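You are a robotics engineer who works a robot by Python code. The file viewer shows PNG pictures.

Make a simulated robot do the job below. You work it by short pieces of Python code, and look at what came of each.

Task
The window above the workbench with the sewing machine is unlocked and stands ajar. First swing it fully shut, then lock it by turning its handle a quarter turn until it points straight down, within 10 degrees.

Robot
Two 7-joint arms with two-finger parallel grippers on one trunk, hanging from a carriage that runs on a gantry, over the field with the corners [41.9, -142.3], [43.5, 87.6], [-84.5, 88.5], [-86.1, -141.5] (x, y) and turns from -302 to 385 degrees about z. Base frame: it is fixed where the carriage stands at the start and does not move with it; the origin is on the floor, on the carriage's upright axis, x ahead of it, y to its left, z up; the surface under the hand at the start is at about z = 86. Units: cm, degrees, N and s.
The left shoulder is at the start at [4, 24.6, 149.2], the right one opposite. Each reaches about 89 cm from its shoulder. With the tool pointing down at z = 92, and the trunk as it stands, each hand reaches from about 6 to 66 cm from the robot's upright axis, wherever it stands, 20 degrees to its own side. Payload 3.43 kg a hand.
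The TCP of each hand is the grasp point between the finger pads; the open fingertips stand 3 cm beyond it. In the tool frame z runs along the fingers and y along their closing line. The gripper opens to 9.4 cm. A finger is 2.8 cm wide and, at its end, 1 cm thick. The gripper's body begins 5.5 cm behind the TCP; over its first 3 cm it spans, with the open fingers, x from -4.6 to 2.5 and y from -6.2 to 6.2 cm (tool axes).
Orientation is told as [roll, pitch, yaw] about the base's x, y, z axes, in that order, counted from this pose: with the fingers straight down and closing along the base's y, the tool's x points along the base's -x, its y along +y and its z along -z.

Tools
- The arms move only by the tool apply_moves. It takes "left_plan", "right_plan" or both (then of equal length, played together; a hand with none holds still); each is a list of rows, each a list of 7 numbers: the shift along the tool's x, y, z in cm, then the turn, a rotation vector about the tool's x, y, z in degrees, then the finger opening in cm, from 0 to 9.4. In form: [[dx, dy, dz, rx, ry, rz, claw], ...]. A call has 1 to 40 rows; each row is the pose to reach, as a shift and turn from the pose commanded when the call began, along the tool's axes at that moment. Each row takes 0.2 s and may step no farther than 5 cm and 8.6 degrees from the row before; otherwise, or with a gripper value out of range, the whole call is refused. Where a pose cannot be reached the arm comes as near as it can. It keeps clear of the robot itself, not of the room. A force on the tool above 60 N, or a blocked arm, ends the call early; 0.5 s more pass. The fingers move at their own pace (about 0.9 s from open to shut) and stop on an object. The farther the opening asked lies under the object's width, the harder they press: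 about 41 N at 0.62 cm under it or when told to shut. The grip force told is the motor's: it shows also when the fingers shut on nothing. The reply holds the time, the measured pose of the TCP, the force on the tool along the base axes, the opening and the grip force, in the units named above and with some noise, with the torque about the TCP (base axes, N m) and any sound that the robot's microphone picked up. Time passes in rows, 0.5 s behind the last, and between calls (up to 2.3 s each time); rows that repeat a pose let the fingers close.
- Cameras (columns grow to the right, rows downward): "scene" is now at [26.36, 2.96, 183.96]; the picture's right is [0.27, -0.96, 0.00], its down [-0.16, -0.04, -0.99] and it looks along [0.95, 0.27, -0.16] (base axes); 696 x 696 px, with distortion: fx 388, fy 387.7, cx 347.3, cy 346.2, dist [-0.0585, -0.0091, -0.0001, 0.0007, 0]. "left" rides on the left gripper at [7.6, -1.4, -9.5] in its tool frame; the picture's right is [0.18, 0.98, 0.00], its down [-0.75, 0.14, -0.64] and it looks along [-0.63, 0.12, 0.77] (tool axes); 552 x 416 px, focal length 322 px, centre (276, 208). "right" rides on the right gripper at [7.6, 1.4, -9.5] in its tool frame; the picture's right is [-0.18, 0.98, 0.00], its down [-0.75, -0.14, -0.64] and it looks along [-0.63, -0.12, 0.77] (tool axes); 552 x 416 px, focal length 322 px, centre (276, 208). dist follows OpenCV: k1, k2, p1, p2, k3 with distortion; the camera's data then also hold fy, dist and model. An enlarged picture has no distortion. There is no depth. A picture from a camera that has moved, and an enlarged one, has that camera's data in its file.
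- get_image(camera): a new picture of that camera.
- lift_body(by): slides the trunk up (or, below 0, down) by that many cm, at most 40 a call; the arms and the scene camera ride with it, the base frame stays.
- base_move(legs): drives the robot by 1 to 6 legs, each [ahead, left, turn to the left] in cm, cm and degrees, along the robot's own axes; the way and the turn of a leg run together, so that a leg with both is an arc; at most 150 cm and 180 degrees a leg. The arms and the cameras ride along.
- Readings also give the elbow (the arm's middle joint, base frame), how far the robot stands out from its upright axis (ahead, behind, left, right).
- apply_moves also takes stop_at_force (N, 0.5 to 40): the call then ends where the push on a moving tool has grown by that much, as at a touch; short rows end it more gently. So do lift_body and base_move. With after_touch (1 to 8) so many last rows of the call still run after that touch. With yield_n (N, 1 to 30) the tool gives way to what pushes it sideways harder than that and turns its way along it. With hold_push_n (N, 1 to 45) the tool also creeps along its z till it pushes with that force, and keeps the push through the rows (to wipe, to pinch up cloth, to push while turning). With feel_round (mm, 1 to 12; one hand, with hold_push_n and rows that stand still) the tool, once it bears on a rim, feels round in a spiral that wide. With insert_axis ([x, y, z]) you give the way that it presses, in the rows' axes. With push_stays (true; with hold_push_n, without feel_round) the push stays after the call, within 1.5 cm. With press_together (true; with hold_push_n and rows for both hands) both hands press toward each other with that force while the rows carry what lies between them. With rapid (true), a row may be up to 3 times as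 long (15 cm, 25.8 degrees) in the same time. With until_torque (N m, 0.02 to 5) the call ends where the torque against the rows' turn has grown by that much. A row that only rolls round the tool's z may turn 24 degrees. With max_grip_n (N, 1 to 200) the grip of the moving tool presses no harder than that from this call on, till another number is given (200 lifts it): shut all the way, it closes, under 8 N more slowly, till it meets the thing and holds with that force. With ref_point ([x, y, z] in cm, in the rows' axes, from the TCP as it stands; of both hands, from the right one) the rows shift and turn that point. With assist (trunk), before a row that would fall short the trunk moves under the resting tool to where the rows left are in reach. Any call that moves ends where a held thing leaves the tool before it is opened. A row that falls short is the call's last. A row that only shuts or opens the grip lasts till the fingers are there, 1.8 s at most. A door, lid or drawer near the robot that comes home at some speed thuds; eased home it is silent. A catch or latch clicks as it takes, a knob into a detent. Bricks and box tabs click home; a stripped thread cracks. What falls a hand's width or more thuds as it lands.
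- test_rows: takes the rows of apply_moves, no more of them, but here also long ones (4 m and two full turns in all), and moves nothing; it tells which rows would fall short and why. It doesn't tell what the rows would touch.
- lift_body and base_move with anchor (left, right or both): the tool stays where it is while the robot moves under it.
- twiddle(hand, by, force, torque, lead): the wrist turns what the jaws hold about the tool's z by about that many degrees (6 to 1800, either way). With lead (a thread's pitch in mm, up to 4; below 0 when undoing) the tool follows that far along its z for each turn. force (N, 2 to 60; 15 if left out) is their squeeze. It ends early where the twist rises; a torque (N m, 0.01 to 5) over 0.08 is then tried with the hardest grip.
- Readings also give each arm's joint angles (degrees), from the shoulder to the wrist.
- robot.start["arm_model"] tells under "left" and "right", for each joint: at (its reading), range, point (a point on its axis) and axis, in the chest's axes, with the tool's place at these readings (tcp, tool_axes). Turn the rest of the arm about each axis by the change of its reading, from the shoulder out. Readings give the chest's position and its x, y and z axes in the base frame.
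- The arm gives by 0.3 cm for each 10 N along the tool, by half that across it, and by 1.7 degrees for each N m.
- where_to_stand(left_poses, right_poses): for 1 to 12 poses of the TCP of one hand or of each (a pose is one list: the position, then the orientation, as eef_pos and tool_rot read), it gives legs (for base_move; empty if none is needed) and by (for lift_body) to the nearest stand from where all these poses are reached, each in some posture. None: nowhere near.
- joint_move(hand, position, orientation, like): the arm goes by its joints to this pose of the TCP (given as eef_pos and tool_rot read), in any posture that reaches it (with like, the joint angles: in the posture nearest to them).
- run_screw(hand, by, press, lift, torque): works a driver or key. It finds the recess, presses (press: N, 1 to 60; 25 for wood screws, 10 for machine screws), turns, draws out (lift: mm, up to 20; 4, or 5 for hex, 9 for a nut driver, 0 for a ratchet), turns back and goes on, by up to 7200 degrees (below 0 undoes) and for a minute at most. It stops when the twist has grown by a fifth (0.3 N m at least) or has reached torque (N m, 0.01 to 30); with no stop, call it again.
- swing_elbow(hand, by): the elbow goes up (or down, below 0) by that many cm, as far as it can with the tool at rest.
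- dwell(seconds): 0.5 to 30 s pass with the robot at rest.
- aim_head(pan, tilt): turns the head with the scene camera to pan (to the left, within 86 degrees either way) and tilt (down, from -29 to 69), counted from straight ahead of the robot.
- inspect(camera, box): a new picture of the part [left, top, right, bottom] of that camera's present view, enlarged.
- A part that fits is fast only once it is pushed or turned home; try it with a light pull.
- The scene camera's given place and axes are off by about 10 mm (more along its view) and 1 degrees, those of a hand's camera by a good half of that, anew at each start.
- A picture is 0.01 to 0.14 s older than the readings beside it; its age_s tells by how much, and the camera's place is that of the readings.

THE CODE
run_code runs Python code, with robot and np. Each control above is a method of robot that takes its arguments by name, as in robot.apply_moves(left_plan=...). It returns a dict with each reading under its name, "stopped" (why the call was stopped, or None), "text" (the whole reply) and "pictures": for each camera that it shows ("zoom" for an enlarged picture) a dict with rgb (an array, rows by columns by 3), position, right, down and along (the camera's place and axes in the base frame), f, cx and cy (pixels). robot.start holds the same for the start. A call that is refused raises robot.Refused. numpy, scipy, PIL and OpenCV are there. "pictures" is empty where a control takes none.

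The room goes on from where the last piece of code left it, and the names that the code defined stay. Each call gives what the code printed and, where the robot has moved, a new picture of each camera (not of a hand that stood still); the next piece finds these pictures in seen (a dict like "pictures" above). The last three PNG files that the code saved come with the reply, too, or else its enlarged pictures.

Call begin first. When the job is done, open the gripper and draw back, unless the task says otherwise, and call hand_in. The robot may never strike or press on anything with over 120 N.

Request:
begin()

```text
The code runs in /workdir/runs/start0.
time: 0.0
left_eef_pos: [25.18, 29.98, 99.87]
left_tool_rot: [-0.1, 0.0, -0.1]
left_force: [-0.9, 0.1, 0.0]
left_torque: [-0.01, -0.01, -0.02]
left_gripper_width: 9.39
left_grasp_force: 0.0
left_joint angles: [-30.0, -3.3, 8.0, 126.1, 11.3, -96.1, -19.8]
left_elbow: [-10.37, 22.88, 118.07]
right_eef_pos: [53.34, 1.36, 99.94]
right_tool_rot: [-0.1, 0.0, 0.0]
right_force: [0.2, 0.9, 0.3]
right_torque: [-0.02, -0.01, 0.0]
right_gripper_width: 9.43
right_grasp_force: 0.0
right_joint angles: [27.5, -13.1, -23.2, 60.7, -9.3, -91.0, 35.7]
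right_elbow: [21.71, -15.63, 121.73]
trunk travel left (down, up): [-72.5, 5.6]
robot x, y, heading: [-0.18, 0.23, 0.1]
stands out: [58.8, 17.0, 36.2, 31.5]
chest position: [-0.05, 0.1, 149.17]
chest axes: [[1.0, 0.0, 0.0], [0.0, 1.0, 0.0], [0.0, 0.0, 1.0]]
head pan, tilt: [15.9, 9.3]
at 0 s; pictures: scene, right, left
```

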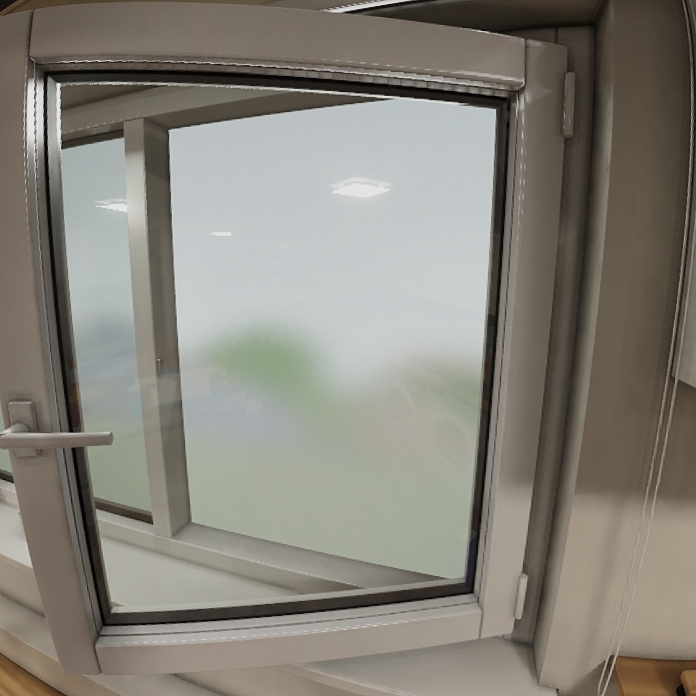

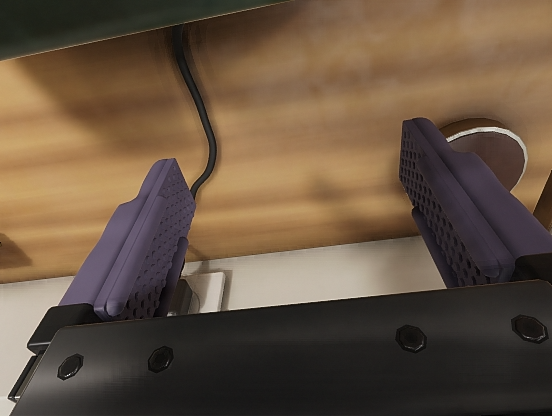

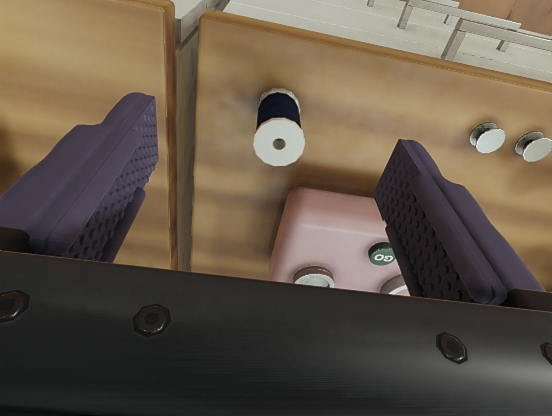

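```python
import numpy as np, json
from PIL import Image
print(robot.start.keys())
print(json.dumps(robot.start['arm_model'], default=str))
pics={}
def save(p,name):
    Image.fromarray(np.asarray(p['rgb']).astype(np.uint8)).save(name)
def meta(p): return {k:v for k,v in p.items() if k!='rgb'}
pics['s0']=robot.start['pictures']['scene']
print(meta(pics['s0']))
for nm,(pan,tilt) in {'a':(45,15),'b':(10,55),'c':(-30,25)}.items():
    r=robot.aim_head(pan=pan,tilt=tilt)
    p=r['pictures'].get('scene') or robot.get_image(camera='scene')['pictures']['scene']
    pics[nm]=p
    save(p,nm+'.png'); print(meta(p))
print(r['text'])
```

```text
dict_keys(['stopped', 'text', 'time', 'left_eef_pos', 'left_tool_rot', 'left_force', 'left_torque', 'left_gripper_width', 'left_grasp_force', 'left_joint angles', 'left_elbow', 'right_eef_pos', 'right_tool_rot', 'right_force', 'right_torque', 'right_gripper_width', 'right_grasp_force', 'right_joint angles', 'right_elbow', 'trunk travel left (down, up)', 'robot x, y, heading', 'stands out', 'chest position', 'chest axes', 'head pan, tilt', 'pictures', 'arm_model'])
{"left": {"at": [-30.0, -3.28, 8.03, 126.11, 11.32, -96.09, -19.84], "range": [[-66.0, 170.0], [-23.0, 147.0], [-147.0, 147.0], [2.0, 144.0], [-84.0, 84.0], [-115.0, 115.0], [-172.0, 172.0]], "point": [[4.0, 17.32, 0.0], [4.0, 24.62, 0.0], [-1.07, 24.04, -8.79], [-10.24, 23.12, -30.86], [17.92, 27.37, -31.03], [25.23, 30.01, -30.2], [25.23, 30.01, -35.7]], "axis": [[0.0, -1.0, 0.0], [0.8661, 0.0, -0.4999], [0.4991, 0.0571, 0.8646], [0.1492, -0.9886, -0.0208], [-0.0998, -0.036, 0.9944], [0.3394, -0.9406, 0.0], [-0.0001, 0.0, 1.0]], "slides": [false, false, false, false, false, false, false], "tcp": [25.23, 30.01, -49.2], "tool_axes": [[-1.0, 0.0, -0.0001], [0.0, 1.0, 0.0], [0.0001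, 0.0, -1.0]]}, "right": {"at": [27.54, -13.09, -23.16, 60.7, -9.29, -90.98, 35.72], "range": [[-66.0, 170.0], [-23.0, 147.0], [-147.0, 147.0], [2.0, 144.0], [-84.0, 84.0], [-115.0, 115.0], [-172.0, 172.0]], "point": [[4.0, -17.32, 0.0], [4.0, -24.62, 0.0], [8.58, -22.32, -8.78], [21.68, -15.75, -27.68], [47.07, -3.12, -30.33], [53.41, 1.44, -30.2], [53.41, 1.44, -35.7]], "axis": [[0.0, -1.0, 0.0], [-0.8867, 0.0, -0.4624], [0.4504, 0.2265, -0.8636], [0.4451, -0.8955, -0.0027], [0.0139, 0.01, -0.9999], [0.5838, -0.8119, 0.0001], [0.0001, 0.0, -1.0]], "slides": [false, false, false, false, false, false, false], "tcp": [53.41, 1.44, -49.2], "tool_axes": [[-1.0, 0.0002, -0.0001], [0.0002, 1.0, 0.0], [0.0001, 0.0, -1.0]]}}
{'position': array([ 26.36,   2.96, 183.96]), 'right': array([ 0.2744, -0.9616,  0.    ]), 'down': array([-0.156 , -0.0445, -0.9867]), 'along': array([ 0.9489,  0.2708, -0.1622]), 'f': 388.0, 'cx': 347.3, 'cy': 346.2, 'fy': 387.7, 'dist': array([-0.0585, -0.0091, -0.0001,  0.0007,  0.    ]), 'model': 'radial', 'age_s': 0.113}
{'position': array([ 23.65,   7.62, 182.91]), 'right': array([ 0.7053, -0.7089,  0.    ]), 'down': array([-0.1825, -0.1815, -0.9663]), 'along': array([ 0.685 ,  0.6816, -0.2574]), 'f': 388.0, 'cx': 347.3, 'cy': 346.2, 'fy': 387.7, 'dist': array([-0.0585, -0.0091, -0.0001,  0.0007,  0.    ]), 'model': 'radial', 'age_s': 0.123}
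{'position': array([ 23.96,   1.4 , 176.03]), 'right': array([ 0.1735, -0.9848,  0.    ]), 'down': array([-0.8059, -0.1419, -0.5748]), 'along': array([ 0.5661,  0.0997, -0.8183]), 'f': 388.0, 'cx': 347.3, 'cy': 346.2, 'fy': 387.7, 'dist': array([-0.0585, -0.0091, -0.0001,  0.0007,  0.    ]), 'model': 'radial', 'age_s': 0.096}
{'position': array([ 25.16,  -5.29, 181.01]), 'right': array([-0.5003, -0.8659,  0.    ]), 'down': array([-0.3667,  0.2119, -0.9059]), 'along': array([ 0.7844, -0.4532, -0.4235]), 'f': 388.0, 'cx': 347.3, 'cy': 346.2, 'fy': 387.7, 'dist': array([-0.0585, -0.0091, -0.0001,  0.0007,  0.    ]), 'model': 'radial', 'age_s': 0.102}
time: 4.3
left_eef_pos: [25.18, 29.98, 99.87]
left_tool_rot: [-0.1, 0.0, -0.1]
left_force: [0.6, 0.4, -0.9]
left_torque: [-0.03, -0.02, 0.0]
left_gripper_width: 9.39
left_grasp_force: 0.2
left_joint angles: [-30.0, -3.3, 8.0, 126.1, 11.3, -96.1, -19.8]
left_elbow: [-10.37, 22.88, 118.07]
right_eef_pos: [53.34, 1.36, 99.94]
right_tool_rot: [-0.1, 0.0, 0.0]
right_force: [-0.6, 0.7, 0.8]
right_torque: [0.01, -0.04, 0.0]
right_gripper_width: 9.43
right_grasp_force: 0.1
right_joint angles: [27.5, -13.1, -23.2, 60.7, -9.3, -91.0, 35.7]
right_elbow: [21.71, -15.63, 121.73]
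trunk travel left (down, up): [-72.5, 5.6]
robot x, y, heading: [-0.18, 0.23, 0.1]
stands out: [58.8, 17.0, 36.2, 31.5]
chest position: [-0.05, 0.1, 149.17]
chest axes: [[1.0, 0.0, 0.0], [0.0, 1.0, 0.0], [0.0, 0.0, 1.0]]
head pan, tilt: [-30.0, 25.1]
at 4 s; pictures: scene, a.png, b.png, c.png
```

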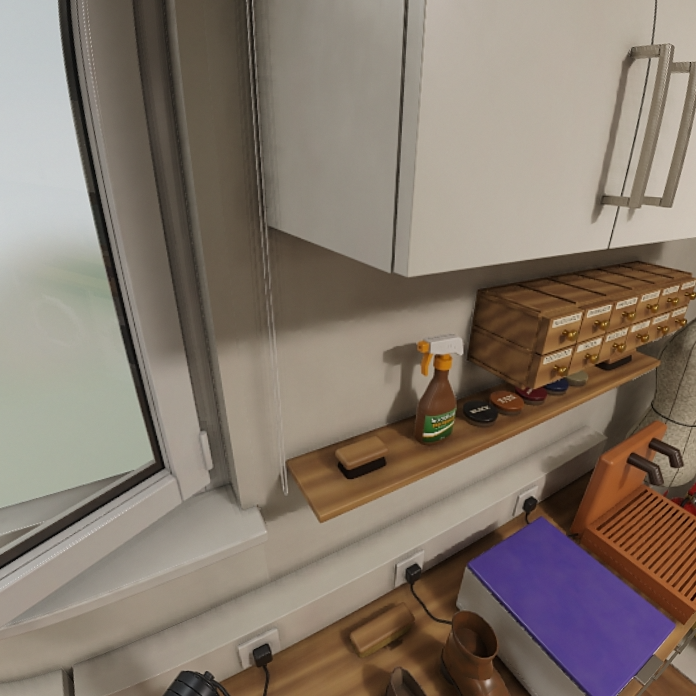

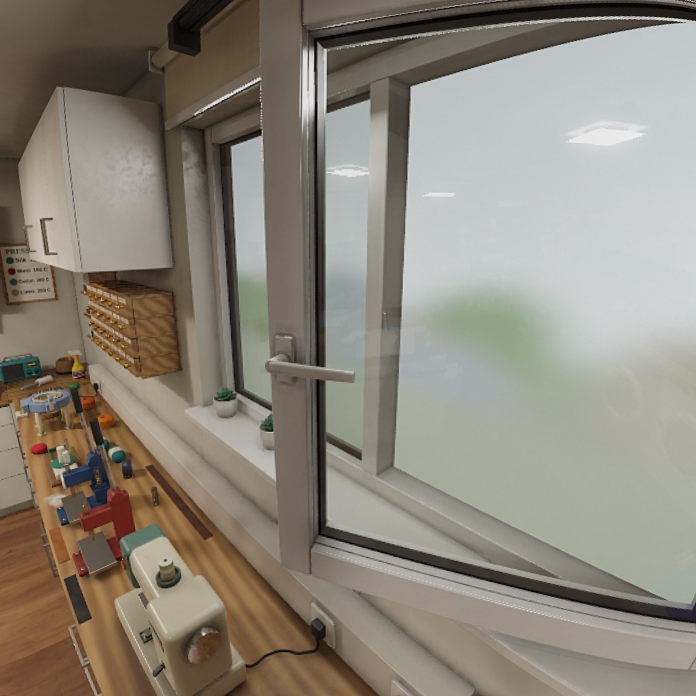

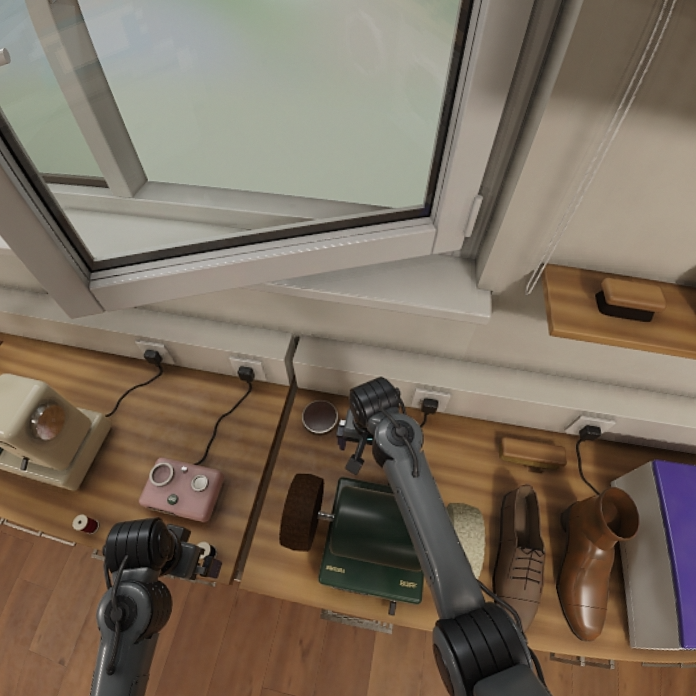

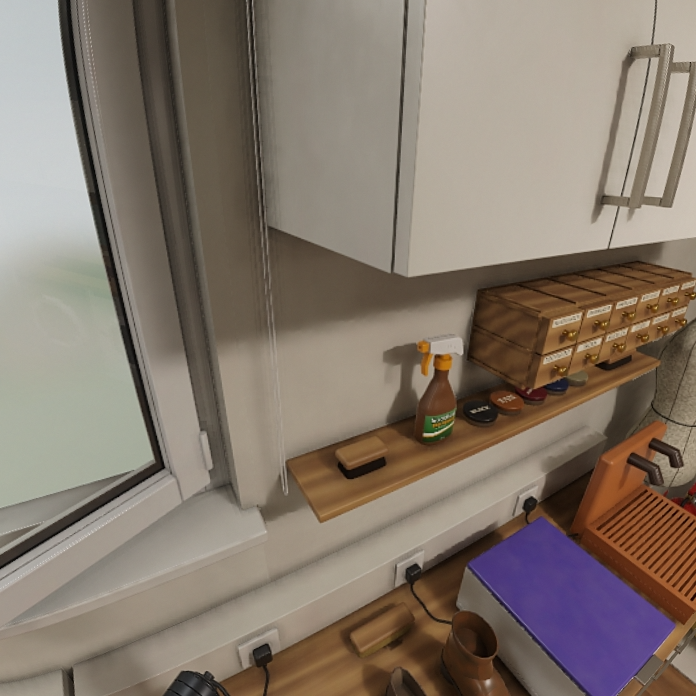

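```python
import cv2
from scipy.spatial.transform import Rotation as Rot
def ray(p,u,v):
    K=np.array([[p['f'],0,p['cx']],[0,p.get('fy',p['f']),p['cy']],[0,0,1.]])
    d=p.get('dist'); 
    if d is None: d=np.zeros(5)
    xy=cv2.undistortPointsIter(np.array([[[u,v]]],float),K,np.array(d,float),None,None,(cv2.TERM_CRITERIA_COUNT|cv2.TERM_CRITERIA_EPS,100,1e-9))[0,0]
    w=np.array(p['right'])*xy[0]+np.array(p['down'])*xy[1]+np.array(p['along'])
    return np.array(p['position'],float),w/np.linalg.norm(w)
def tri(obs):
    A=np.zeros((3,3));b=np.zeros(3);R=[]
    for p,u,v in obs:
        o,d=ray(p,u,v);M=np.eye(3)-np.outer(d,d);A+=M;b+=M@o;R.append((o,M))
    x=np.linalg.solve(A,b)
    return x.round(2),[round(float(np.linalg.norm(M@(x-o))),2) for o,M in R]
def proj(p,X):
    X=np.array(X,float)-p['position']
    c=np.array([X@p['right'],X@p['down'],X@p['along']])
    K=np.array([[p['f'],0,p['cx']],[0,p.get('fy',p['f']),p['cy']],[0,0,1.]])
    d=p.get('dist'); 
    if d is None: d=np.zeros(5)
    return cv2.projectPoints(c[None],np.zeros(3),np.zeros(3),K,np.array(d,float))[0][0,0]
def onplane(p,u,v,n,c):
    o,d=ray(p,u,v);n=np.array(n,float);return (o+d*(c-n@o)/(n@d)).round(2)
s0,a,b,c=pics['s0'],pics['a'],pics['b'],pics['c']
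print('handle tip',tri([(s0,111,438),(a,353,377),(b,8,56)]))
print('glass LL',tri([(s0,104,626),(a,319,535),(b,90,272)]))
print('glass LR',tri([(s0,474,594),(b,432,216),(c,165,468)]))
print('sash joint LL',tri([(s0,100,673),(a,310,573),(b,105,311)]))
print('sash joint LR',tri([(s0,481,638),(b,434,254),(c,183,500)]))
print('mullion base',tri([(s0,191,521),(a,394,467),(b,148,181)]))
print('hinge',tri([(s0,521,596),(b,474,215),(c,206,450)]))
```

```text
handle tip (array([ 61.18,  43.54, 164.83]), [0.18, 0.33, 0.31])
glass LL (array([ 63.82,  54.82, 129.27]), [0.24, 0.49, 0.38])
glass LR (array([ 88.14,  -3.11, 130.7 ]), [0.67, 0.58, 0.56])
sash joint LL (array([ 61.69,  55.43, 120.89]), [0.34, 0.43, 0.55])
sash joint LR (array([ 85.51,  -4.75, 124.04]), [0.62, 0.71, 0.7])
mullion base (array([ 99.81,  64.84, 123.93]), [0.69, 0.69, 0.61])
hinge (array([ 87.84, -10.72, 132.13]), [0.63, 0.48, 0.51])
at 4 s; pictures: none, as the robot has not moved
```

```python
R0=np.diag([-1.,1,-1])
def Rof(rpy): return Rot.from_euler('xyz',rpy,degrees=True).as_matrix()@R0
def rpyof(R): return Rot.from_matrix(R@R0.T).as_euler('xyz',degrees=True)
S={'r':r}
def st(r,show=True,hands=('left',)):
    S['r']=r
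    if show:
        print('t',r['time'],'stopped',r['stopped'],'base',r['robot x, y, heading'],'chest',r['chest position'])
        for h in hands:
            print(h,r[h+'_eef_pos'],r[h+'_tool_rot'],'F',r[h+'_force'],'T',r[h+'_torque'],'w',r[h+'_gripper_width'],r[h+'_grasp_force'],'\n  q',r[h+'_joint angles'],'elb',r[h+'_elbow'])
        for l in r['text'].split('\n'):
            if not any(l.startswith(k) for k in ('time','left_','right_','trunk travel','robot x','stands out','chest','head pan')): print('  >',l)
    return r
def pose(h):
    r=S['r'];return np.array(r[h+'_eef_pos'],float),Rof(r[h+'_tool_rot'])
def rows_to(h,wps,claw,step=3.0,astep=6.0,start=None):
    p0,Ra=start if start is not None else pose(h)
    rows=[];pp,Rp=p0,Ra
    for p,R in wps:
        p=np.array(p,float)
        if R is None:R=Rp
        rv=Rot.from_matrix(Rp.T@R).as_rotvec()
        n=max(1,int(np.ceil(max(np.linalg.norm(p-pp)/step,np.degrees(np.linalg.norm(rv))/astep))))
        for i in range(1,n+1):
            pi=pp+(p-pp)*i/n;Ri=Rp@Rot.from_rotvec(rv*i/n).as_matrix()
            rows.append([float(x) for x in (*(Ra.T@(pi-p0)),*Rot.from_matrix(Ra.T@Ri).as_rotvec(degrees=True),claw)])
        pp,Rp=p,R
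    return rows
def Rzx(z,x):
    z=np.array(z,float);z/=np.linalg.norm(z);x=np.array(x,float);x=x-z*(x@z);x/=np.linalg.norm(x)
    return np.column_stack([x,np.cross(z,x),z])
# heights of the clutter
print('sewing lamp',tri([(a,203,647),(b,47,421)]))
rr=rows_to('right',[([53,1,114],None),([32,-28,120],Rof([0,-30,0]))],9.4)
print(len(rr),robot.test_rows(right_plan=rr)['text'])
rl=rows_to('left',[([25,30,112],None),([38,32,135],Rof([0,-70,0])),([38,36,155],Rof([0,-89,0]))],9.4)
print(len(rl),robot.test_rows(left_plan=rl)['text'])
```

```text
sewing lamp (array([ 43.3 ,  67.78, 104.9 ]), [0.6, 0.6])
18 right hand would fall short: row 12, 13, 14, 15, 16, 17, 18 (row 12: joint 5, 7 at its end (1 is at the shoulder); short by 1.9 cm and 2.0 degrees; the last pose is in reach with the trunk moved by -35.0 cm; with assist the robot looks for a place from which the rows are in reach)
24 left hand would fall short: row 2, 3, 4, 5, 6, 7, 8, 9, 10, 11, 12, 13, 14, 15, 16, 17, 18, 19, 20, 21, 22, 23, 24 (row 2: the arm would meet the robot's body; short by 2.3 cm and 0.0 degrees; the last pose is in reach with the trunk moved by -15.0 cm; with assist the robot looks for a place from which the rows are in reach)
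at 4 s; pictures: scene
```

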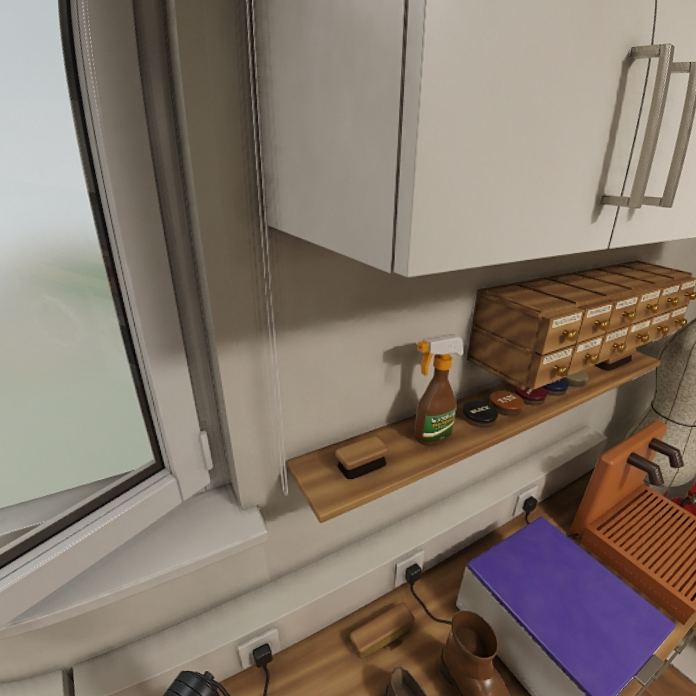

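```python
for w in ([([53,1,108],None),([53,-8,118],Rof([0,-35,0])),([50,-22,124],Rof([0,-75,0]))],
          [([53,1,110],None),([50,-20,116],Rof([0,-30,0]))],):
    rr=rows_to('right',w,9.4)
    print(len(rr),robot.test_rows(right_plan=rr)['text'])
for w in ([([30,30,103],Rof([0,-10,0])),([42,30,112],Rof([0,-45,0])),([48,30,124],Rof([0,-80,0]))],
          [([34,30,104],Rof([0,-15,0])),([45,28,114],Rof([0,-50,0])),([50,28,124],Rof([0,-80,0]))],):
    rl=rows_to('left',w,9.4)
    print(len(rl),robot.test_rows(left_plan=rl)['text'])
print(onplane(b,180,480,[0,0,1],92), onplane(b,370,500,[0,0,1],104),onplane(b,610,510,[0,0,1],104))
```

```text
16 every row is in reach
12 every row is in reach
14 left hand would fall short: row 5, 6, 7, 8, 9, 10, 11, 12, 13, 14 (row 5: the arm would meet the robot's body; short by 0.8 cm and 2.0 degrees; another posture of the arm reaches the last pose; with assist the robot looks for a place from which the rows are in reach)
15 left hand would fall short: row 7, 8, 9, 10, 11, 12, 13, 14, 15 (row 7: the arm would meet the robot's body; short by 2.4 cm and 6.0 degrees; another posture of the arm reaches the last pose; with assist the robot looks for a place from which the rows are in reach)
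[40.9  41.19 92.  ] [ 41.37   0.35 104.  ] [ 46.3  -42.94 104.  ]
at 4 s; pictures: scene
```

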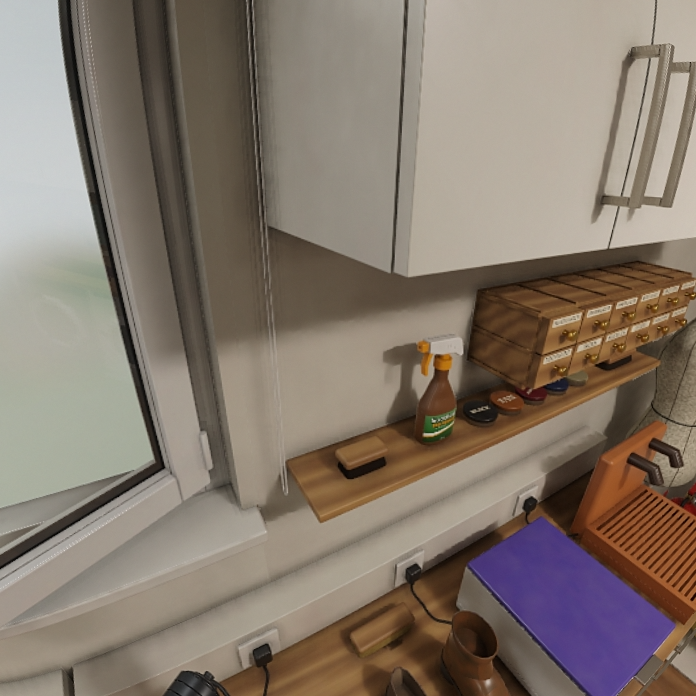

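```python
st(robot.lift_body(by=4),hands=('left','right'))
rr=rows_to('right',[([53,1,112],None),([53,-8,122],Rof([0,-35,0])),([50,-22,128],Rof([0,-75,0]))],9.4)
print(robot.test_rows(right_plan=rr)['text'])
st(robot.apply_moves(right_plan=rr),hands=('left','right'))
r=robot.aim_head(pan=20,tilt=40); st(r,False)
```

```text
t 5.4 stopped None base [-0.18, 0.23, 0.1] chest [0.0, -0.12, 152.96]
left [25.25, 29.88, 104.03] [-0.1, 0.0, -0.1] F [-0.6, -0.4, 0.0] T [-0.01, 0.0, -0.04] w 9.39 0.1 
  q [-30.0, -3.1, 7.9, 126.5, 11.5, -96.5, -19.8] elb [-10.16, 23.22, 122.18]
right [53.41, 1.45, 103.93] [-0.1, 0.0, 0.0] F [0.1, -0.3, -0.5] T [0.04, 0.05, 0.03] w 9.43 0.2 
  q [27.5, -13.1, -23.2, 61.1, -9.0, -91.3, 35.4] elb [21.64, -15.65, 125.24]
every row is in reach
t 9.6 stopped None base [-0.18, 0.23, 0.1] chest [0.01, -0.07, 153.32]
left [25.24, 29.89, 104.05] [-0.1, 0.0, -0.1] F [0.2, -0.7, 0.0] T [0.03, -0.03, -0.01] w 9.39 0.0 
  q [-30.0, -3.2, 8.0, 126.0, 11.5, -96.0, -20.0] elb [-10.39, 23.28, 122.25]
right [50.0, -22.07, 128.1] [0.4, -75.2, -0.1] F [0.3, -0.8, -0.4] T [-0.01, 0.01, -0.01] w 9.43 0.0 
  q [47.5, 57.1, -97.1, 129.4, 67.9, -53.5, 31.3] elb [19.27, -51.22, 138.75]
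  > right joints allow a turn about the tool's z of: [140.0, -210.0]
at 11 s; pictures: scene, right, left
```

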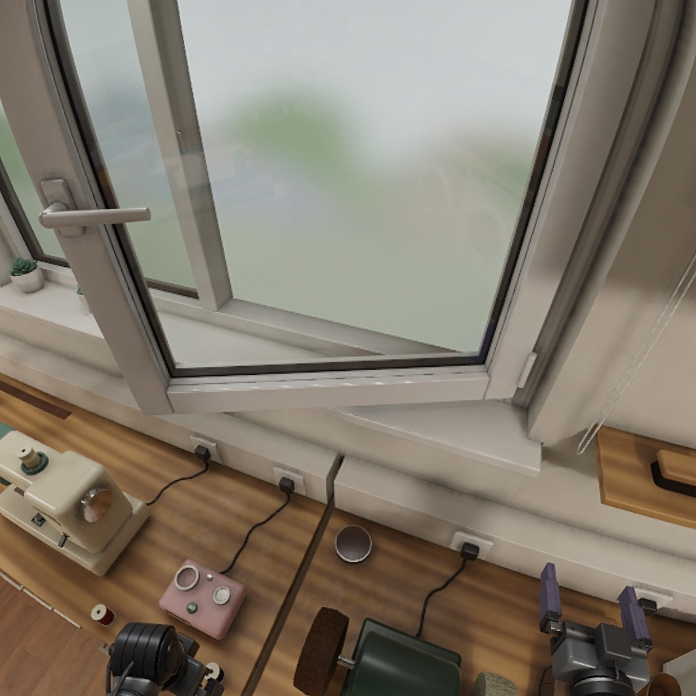

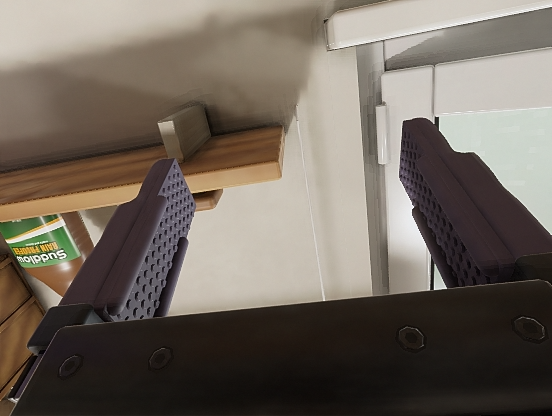

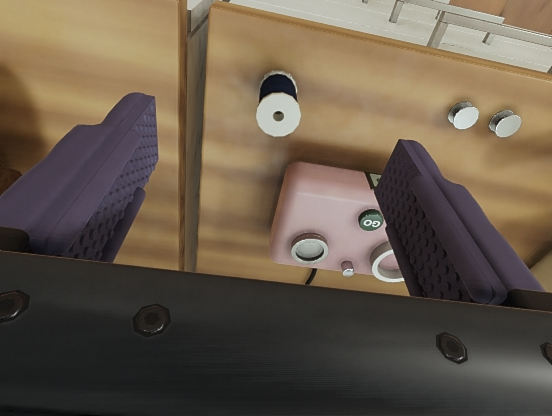

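```python
pics['d']=seen['scene']
st(robot.base_move(legs=[[-30,0,0]]),hands=('left','right'))
r=robot.aim_head(pan=20,tilt=12); st(r,False)
pics['e']=robot.get_image(camera='scene')['pictures']['scene']; print(meta(pics['e']))
```

```text
t 13.3 stopped None base [-30.21, 0.51, 0.0] chest [-30.04, 0.02, 153.34]
left [-4.95, 30.07, 104.0] [0.1, 0.0, 0.3] F [-0.2, -0.9, 0.4] T [-0.01, 0.0, -0.01] w 9.39 0.1 
  q [-30.0, -3.3, 8.0, 125.9, 11.5, -95.9, -20.1] elb [-40.83, 22.88, 122.55]
right [20.0, -21.88, 127.98] [0.2, -75.1, 0.1] F [0.0, -0.1, 0.0] T [-0.02, 0.01, -0.01] w 9.43 0.1 
  q [47.5, 57.0, -97.0, 129.4, 68.0, -53.5, 31.2] elb [-10.68, -51.25, 139.18]
{'position': array([ -4.05,   3.78, 187.59]), 'right': array([ 0.3479, -0.9375,  0.    ]), 'down': array([-0.1935, -0.0718, -0.9785]), 'along': array([ 0.9173,  0.3404, -0.2063]), 'f': 388.0, 'cx': 347.3, 'cy': 346.2, 'fy': 387.7, 'dist': array([-0.0585, -0.0091, -0.0001,  0.0007,  0.    ]), 'model': 'radial', 'age_s': 0.093}
at 15 s; pictures: scene, right, left
```

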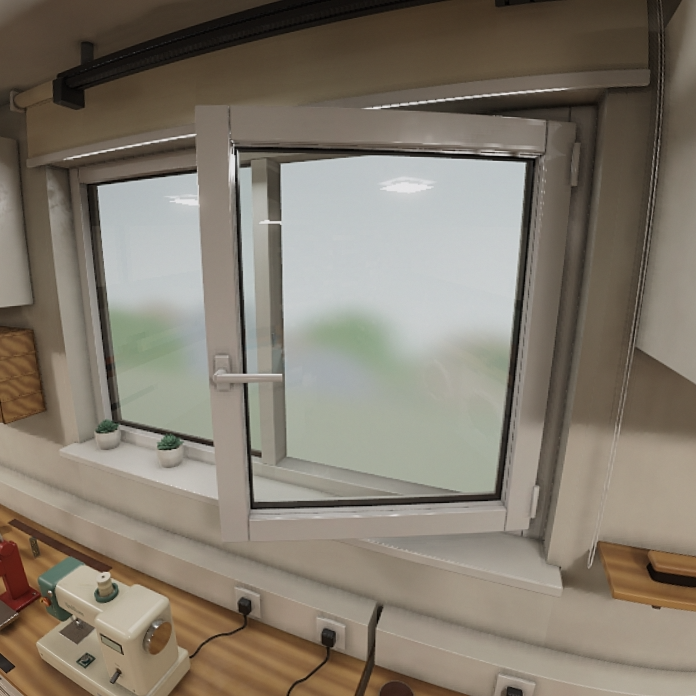

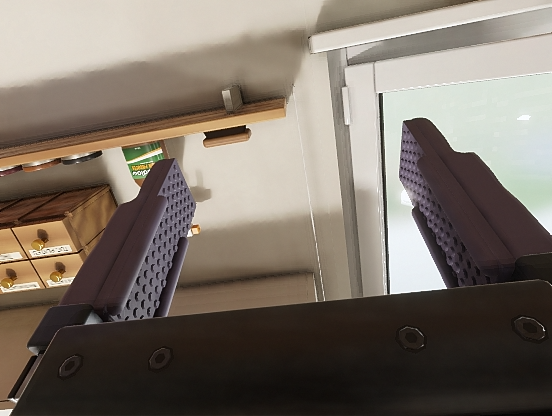

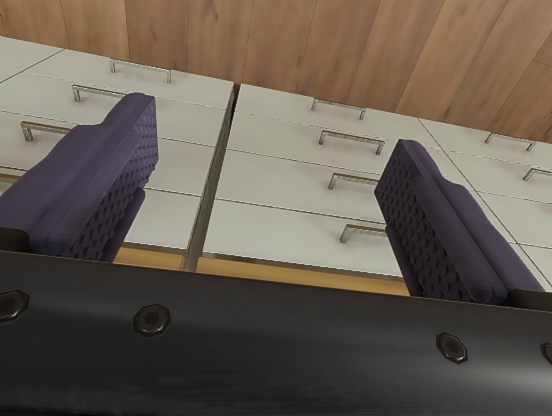

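```python
d,e=pics['d'],pics['e']
print('handle tip',tri([(s0,111,438),(a,353,377),(d,149,213),(e,283,377)]))
print('glass LL',tri([(s0,104,626),(a,319,535),(b,90,272),(e,252,508)]))
print('sash joint LL',tri([(s0,100,673),(a,310,573),(b,105,311),(d,174,412),(e,249,541)]))
print('sash joint LR',tri([(s0,481,638),(b,434,254),(c,183,500),(d,486,399),(e,505,531)]))
print('mullion base',tri([(s0,191,521),(a,394,467),(b,148,181),(d,233,298),(e,286,457)]))
print('hinge lo',tri([(s0,521,596),(b,474,215),(c,206,450),(d,526,370),(e,534,502)]))
print('hinge hi',tri([(s0,569,104),(e,576,164)]))
print('sill corner',tri([(b,491,316),(c,267,533),(d,541,470),(e,562,588)]))
print('plant',tri([(a,225,396),(d,24,268),(e,107,428)]))
for w in ([([8,32,102],Rof([0,-15,0])),([22,32,108],Rof([0,-45,0])),([30,32,125],Rof([0,-75,0])),([32,32,155],Rof([0,-89,0]))],
          [([10,32,104],Rof([0,0,0])),([24,32,115],Rof([0,-30,0])),([30,32,135],Rof([0,-65,0])),([32,32,160],Rof([0,-89,0]))],):
    rl=rows_to('left',w,9.4,step=3.5)
    print(len(rl),robot.test_rows(left_plan=rl)['text'])
```

```text
handle tip (array([ 57.62,  39.72, 166.6 ]), [0.27, 0.52, 0.35, 0.22])
glass LL (array([ 61.05,  51.16, 133.11]), [0.29, 0.62, 0.56, 0.37])
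sash joint LL (array([ 58.53,  50.87, 126.23]), [0.4, 0.66, 0.7, 0.2, 0.33])
sash joint LR (array([ 84.09,  -4.56, 125.18]), [0.51, 0.71, 0.85, 0.52, 0.56])
mullion base (array([ 97.21,  62.66, 125.96]), [0.73, 0.71, 0.62, 0.28, 0.32])
hinge lo (array([ 86.58, -10.36, 132.87]), [0.42, 0.57, 0.77, 0.53, 0.52])
hinge hi (array([ 84.85, -10.54, 207.36]), [0.11, 0.11])
sill corner (array([ 72.98, -16.35, 121.76]), [0.39, 0.56, 0.28, 0.56])
plant (array([ 84.7 , 129.28, 130.17]), [0.73, 0.78, 0.44])
25 every row is in reach
25 left hand would fall short: row 14 (row 14: the arm would meet the robot's body; short by 2.0 cm and 3.0 degrees; another posture of the arm reaches the last pose; with assist the robot looks for a place from which the rows are in reach)
at 15 s; pictures: scene
```

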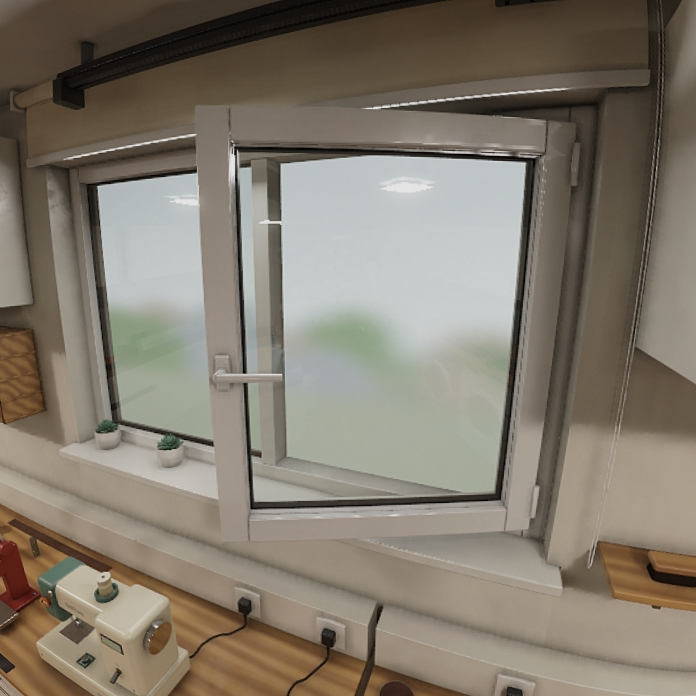

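```python
w=[([8,32,103],Rof([0,-15,0])),([22,32,109],Rof([0,-45,0])),([30,32,125],Rof([0,-75,0])),([32,32,155],Rof([0,-89,0]))]
rl=rows_to('left',w,9.4,step=3.0)
t=robot.test_rows(left_plan=rl)['text'];print(len(rl),t)
if 'every row' in t: st(robot.apply_moves(left_plan=rl))
```

```text
28 every row is in reach
t 21.2 stopped None base [-30.26, 0.51, 0.0] chest [-30.2, 0.05, 153.34]
left [31.98, 32.0, 155.32] [-4.9, -88.7, 4.9] F [-0.2, 0.7, 0.1] T [-0.02, -0.02, 0.05] w 9.39 0.1 
  q [34.1, -5.7, 22.4, 120.0, -34.2, -62.4, 13.4] elb [-4.94, 22.18, 126.82]
  > left joints allow a turn about the tool's z of: [260.0, -30.0]
at 21 s; pictures: scene, left
```

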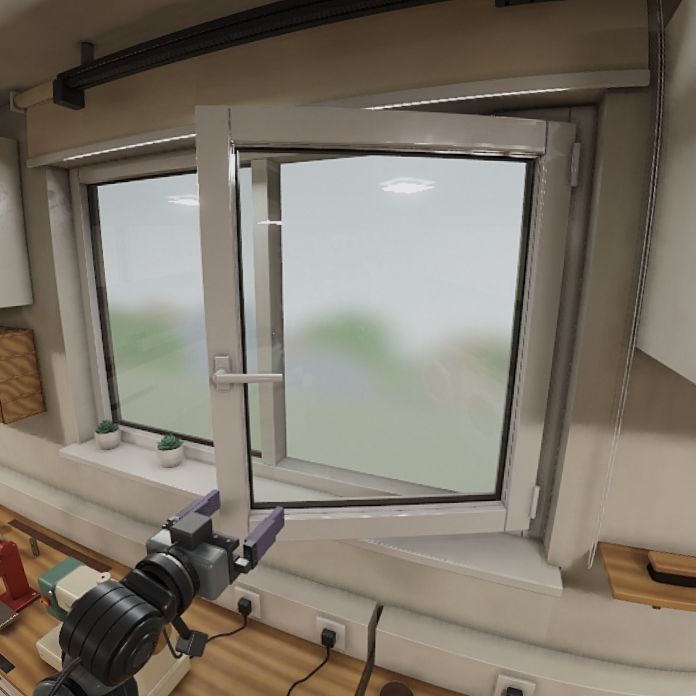

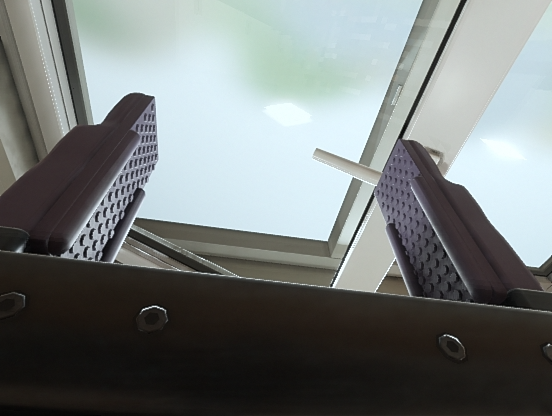

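```python
pics['l0']=seen['left']
pics['ez']=robot.inspect(camera='scene',box=[190,320,310,440])['pictures']['zoom']; save(pics['ez'],'ez.png')
st(robot.base_move(legs=[[0,40,0]]))
st(robot.aim_head(pan=0,tilt=12),False)
pics['f']=robot.get_image(camera='scene')['pictures']['scene']
u,v=proj(pics['f'],[55,47,166.6]);print(u,v)
pics['fz']=robot.inspect(camera='scene',box=[int(u-70),int(v-70),int(u+70),int(v+70)])['pictures']['zoom']; save(pics['fz'],'fz.png')
print(meta(pics['ez']),meta(pics['fz']))
```

```text
t 23.9 stopped None base [-30.42, 40.44, 0.5] chest [-30.38, 40.39, 153.24]
left [31.74, 72.68, 155.19] [-4.2, -88.8, 4.2] F [-0.6, -0.1, 0.3] T [0.02, 0.01, -0.01] w 9.39 0.1 
  q [34.1, -5.7, 22.4, 119.9, -34.2, -62.3, 13.3] elb [-5.14, 63.15, 127.02]
309.55429804723525 399.2350444710041
{'position': array([ -4.05,   3.77, 187.58]), 'right': array([ 0.3479, -0.9375,  0.    ]), 'down': array([-0.1934, -0.0718, -0.9785]), 'along': array([ 0.9174,  0.3404, -0.2063]), 'f': 2205.9, 'cx': 908.1, 'cy': 152.7, 'age_s': 0.099} {'position': array([ -3.55,  40.68, 187.58]), 'right': array([ 0.0053, -1.    ,  0.    ]), 'down': array([-0.2062, -0.0011, -0.9785]), 'along': array([ 0.9785,  0.0052, -0.2062]), 'f': 1907.9, 'cx': 538.9, 'cy': 84.7, 'age_s': 0.123}
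at 25 s; pictures: scene, right, left, ez.png, fz.png
```

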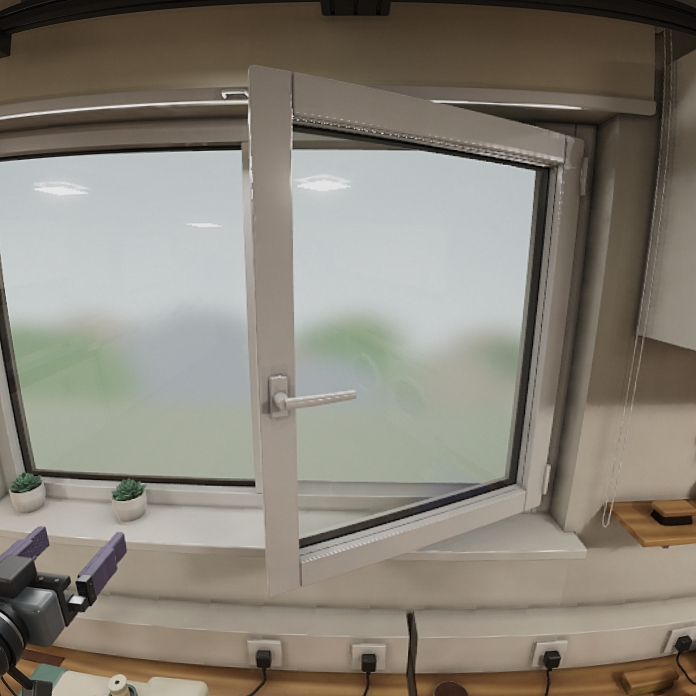

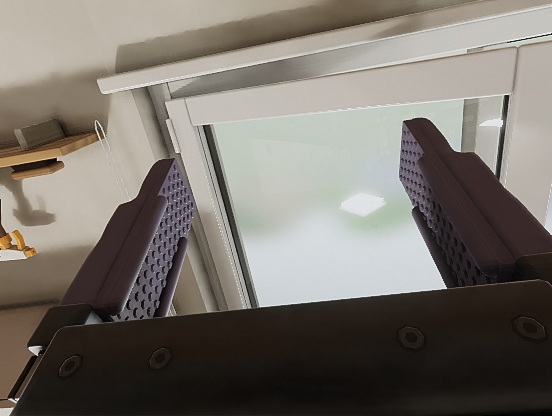

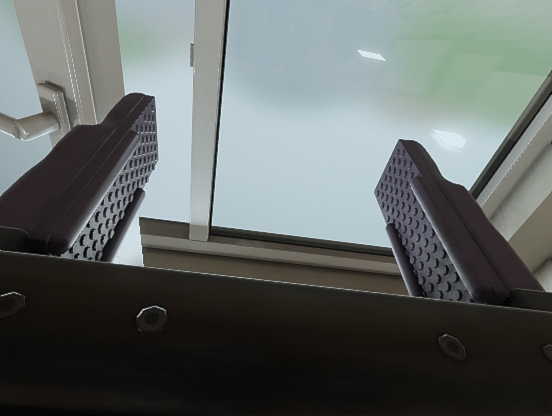

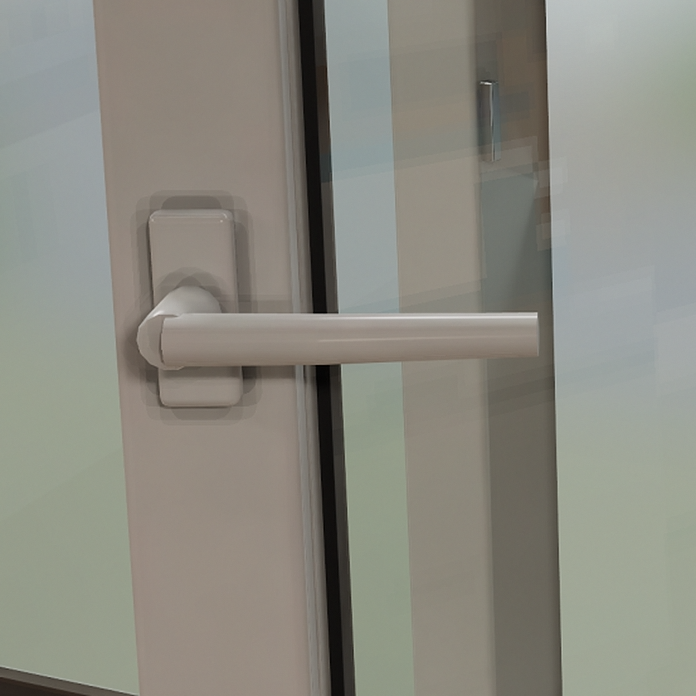

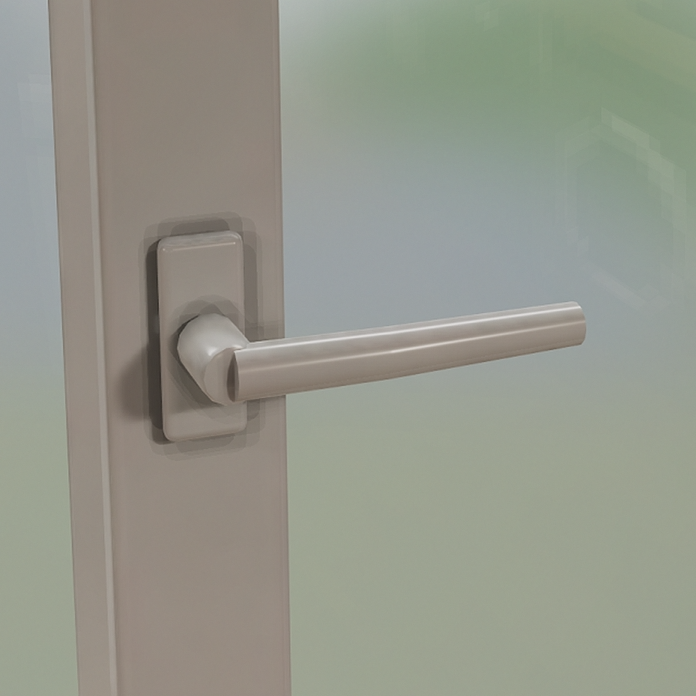

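```python
ez,fz,f=pics['ez'],pics['fz'],pics['f']; pics['l1']=seen['left']
print('tip',tri([(ez,538,334),(fz,581,323)]), 'with hand cam',tri([(ez,538,334),(fz,581,323),(pics['l0'],315,153)]))
print('lever root',tri([(ez,163,341),(fz,233,375)]))
for nm,A,B in (('plate TL',(150,215),(160,245)),('plate TR',(233,215),(242,238)),('plate BL',(161,406),(165,441)),('plate BR',(241,405),(246,430))):
    print(nm,tri([(ez,*A),(fz,*B)]))
print('joint LL',tri([(e,249,541),(f,301,586),(s0,100,673)]))
print('joint LR',tri([(e,505,531),(f,525,511),(s0,481,638)]))
print('joint UL',tri([(e,229,106),(f,293,72)]))
print('joint UR',tri([(e,546,120),(f,565,135),(s0,525,38)]))
print('corner UL',tri([(e,195,105),(f,249,66)]))
print('hinge lo',tri([(s0,521,596),(e,534,502),(f,546,479)]))
print('hinge hi',tri([(s0,569,104),(e,576,164),(f,584,176)]))
print('sill corner',tri([(e,562,588),(f,586,551),(d,541,470)]))
print('plant',tri([(e,107,428),(f,27,484)]),tri([(e,170,443),(f,128,490)]))
print('fixed glass LL',tri([(e,119,421),(f,35,470)]))
print('spool',tri([(e,103,577),(f,118,681)]))
```

```text
tip (array([ 57.35,  39.59, 166.65]), [0.05, 0.05]) with hand cam (array([ 58.08,  39.53, 166.36]), [0.44, 0.05, 0.48])
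lever root (array([ 52.04,  50.39, 166.77]), [0.05, 0.05])
plate TL (array([ 55.13,  53.12, 170.03]), [0.07, 0.07])
plate TR (array([ 56.37,  50.69, 169.93]), [0.1, 0.1])
plate BL (array([ 55.13,  53.24, 163.3 ]), [0.02, 0.02])
plate BR (array([ 56.22,  50.75, 163.26]), [0.04, 0.04])
joint LL (array([ 57.69,  49.98, 127.72]), [0.17, 0.09, 0.18])
joint LR (array([ 82.14,  -3.87, 126.78]), [0.16, 0.12, 0.2])
joint UL (array([ 57.56,  48.89, 215.32]), [0.06, 0.06])
joint UR (array([ 82.  ,  -4.42, 214.92]), [0.1, 0.07, 0.03])
corner UL (array([ 55.85,  54.9 , 215.7 ]), [0.23, 0.23])
hinge lo (array([ 84.48,  -9.56, 134.32]), [0.17, 0.19, 0.09])
hinge hi (array([ 84.05, -10.4 , 207.12]), [0.16, 0.11, 0.05])
sill corner (array([ 73.08, -16.04, 121.47]), [0.25, 0.18, 0.41])
plant (array([ 81.87, 125.24, 132.48]), [0.02, 0.02]) (array([ 83.57,  97.9 , 131.12]), [0.0, 0.0])
fixed glass LL (array([ 91.39, 131.03, 130.79]), [0.28, 0.28])
spool (array([ 42.52,  79.82, 119.7 ]), [0.18, 0.18])
at 25 s; pictures: none, as the robot has not moved
```

```python
st(robot.base_move(legs=[[0,-25,0]]))
def ns(th): 
    t=np.radians(th);return np.array([np.cos(t),np.sin(t),0]),np.array([-np.sin(t),np.cos(t),0])
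n,s=ns(24.6)
Rg=Rzx(n,s)
rl=rows_to('left',[([26,40,166.7],Rg)],6.0)
t=robot.test_rows(left_plan=rl)['text'];print(len(rl),t)
if 'every row' in t: st(robot.apply_moves(left_plan=rl))
```

```text
t 27.3 stopped None base [-30.24, 15.3, -0.4] chest [-30.15, 14.81, 153.38]
left [31.96, 46.62, 155.29] [-4.0, -88.8, 4.0] F [0.2, -0.6, 0.0] T [0.05, -0.02, -0.01] w 9.39 0.1 
  q [34.1, -5.7, 22.4, 119.9, -34.2, -62.2, 13.3] elb [-5.09, 37.14, 127.16]
16 every row is in reach
t 31.3 stopped None base [-29.93, 14.64, 0.3] chest [-30.15, 14.76, 153.43]
left [26.08, 39.9, 166.64] [90.3, 0.0, -65.3] F [-0.3, 0.7, -0.4] T [-0.01, 0.0, -0.02] w 6.0 0.1 
  q [64.4, 35.4, -31.4, 123.9, -29.1, -101.1, -18.0] elb [0.68, 57.72, 143.33]
  > left joints allow a turn about the tool's z of: [170.0, 0.0]
at 31 s; pictures: scene, right, left
```

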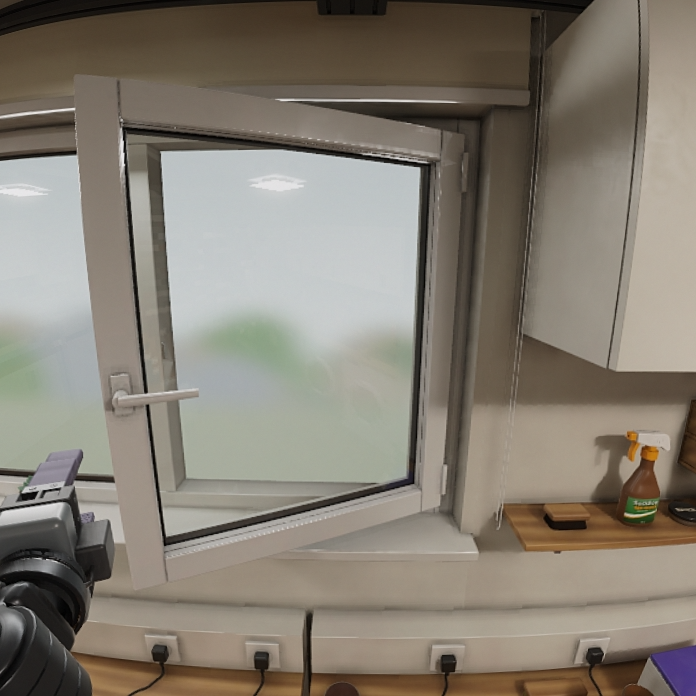

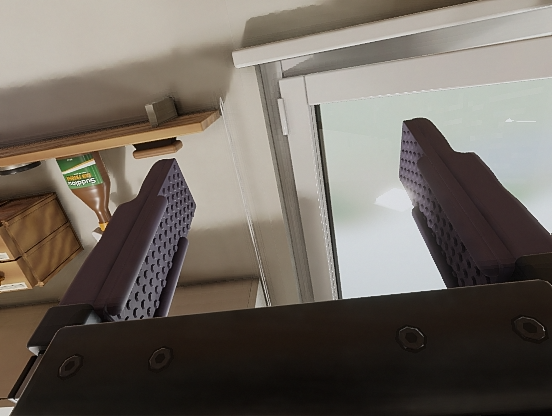

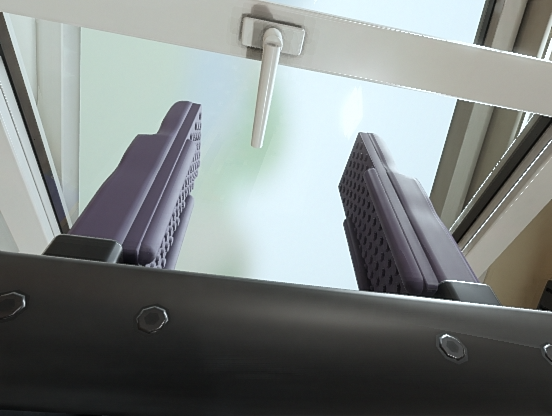

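```python
pics['l2']=seen['left']
pics['l2z']=robot.inspect(camera='left',box=[180,0,380,160])['pictures']['zoom']; save(pics['l2z'],'l2z.png')
st(robot.base_move(legs=[[17,0,0]]))
st(robot.aim_head(pan=35,tilt=22),False)
p=robot.get_image(camera='left')['pictures']['left'];pics['l3']=p
for X in ([52.04,50.39,166.77],[57.35,39.59,166.65]): print(proj(pics['l2'],X),proj(p,X))
```

```text
t 32.9 stopped None base [-13.73, 14.9, 0.1] chest [-13.32, 14.79, 153.48]
left [43.04, 39.98, 166.68] [90.2, -0.1, -65.5] F [0.1, -0.1, 0.5] T [0.0, -0.01, 0.0] w 6.0 0.0 
  q [64.3, 35.4, -31.3, 123.9, -29.1, -101.0, -18.0] elb [17.72, 57.71, 143.39]
[275.71936489  48.35436042] [299.53125317 -18.59548046]
[258.0150145  145.79579952] [262.96953372 160.66224332]
at 34 s; pictures: scene, right, left, l2z.png
```

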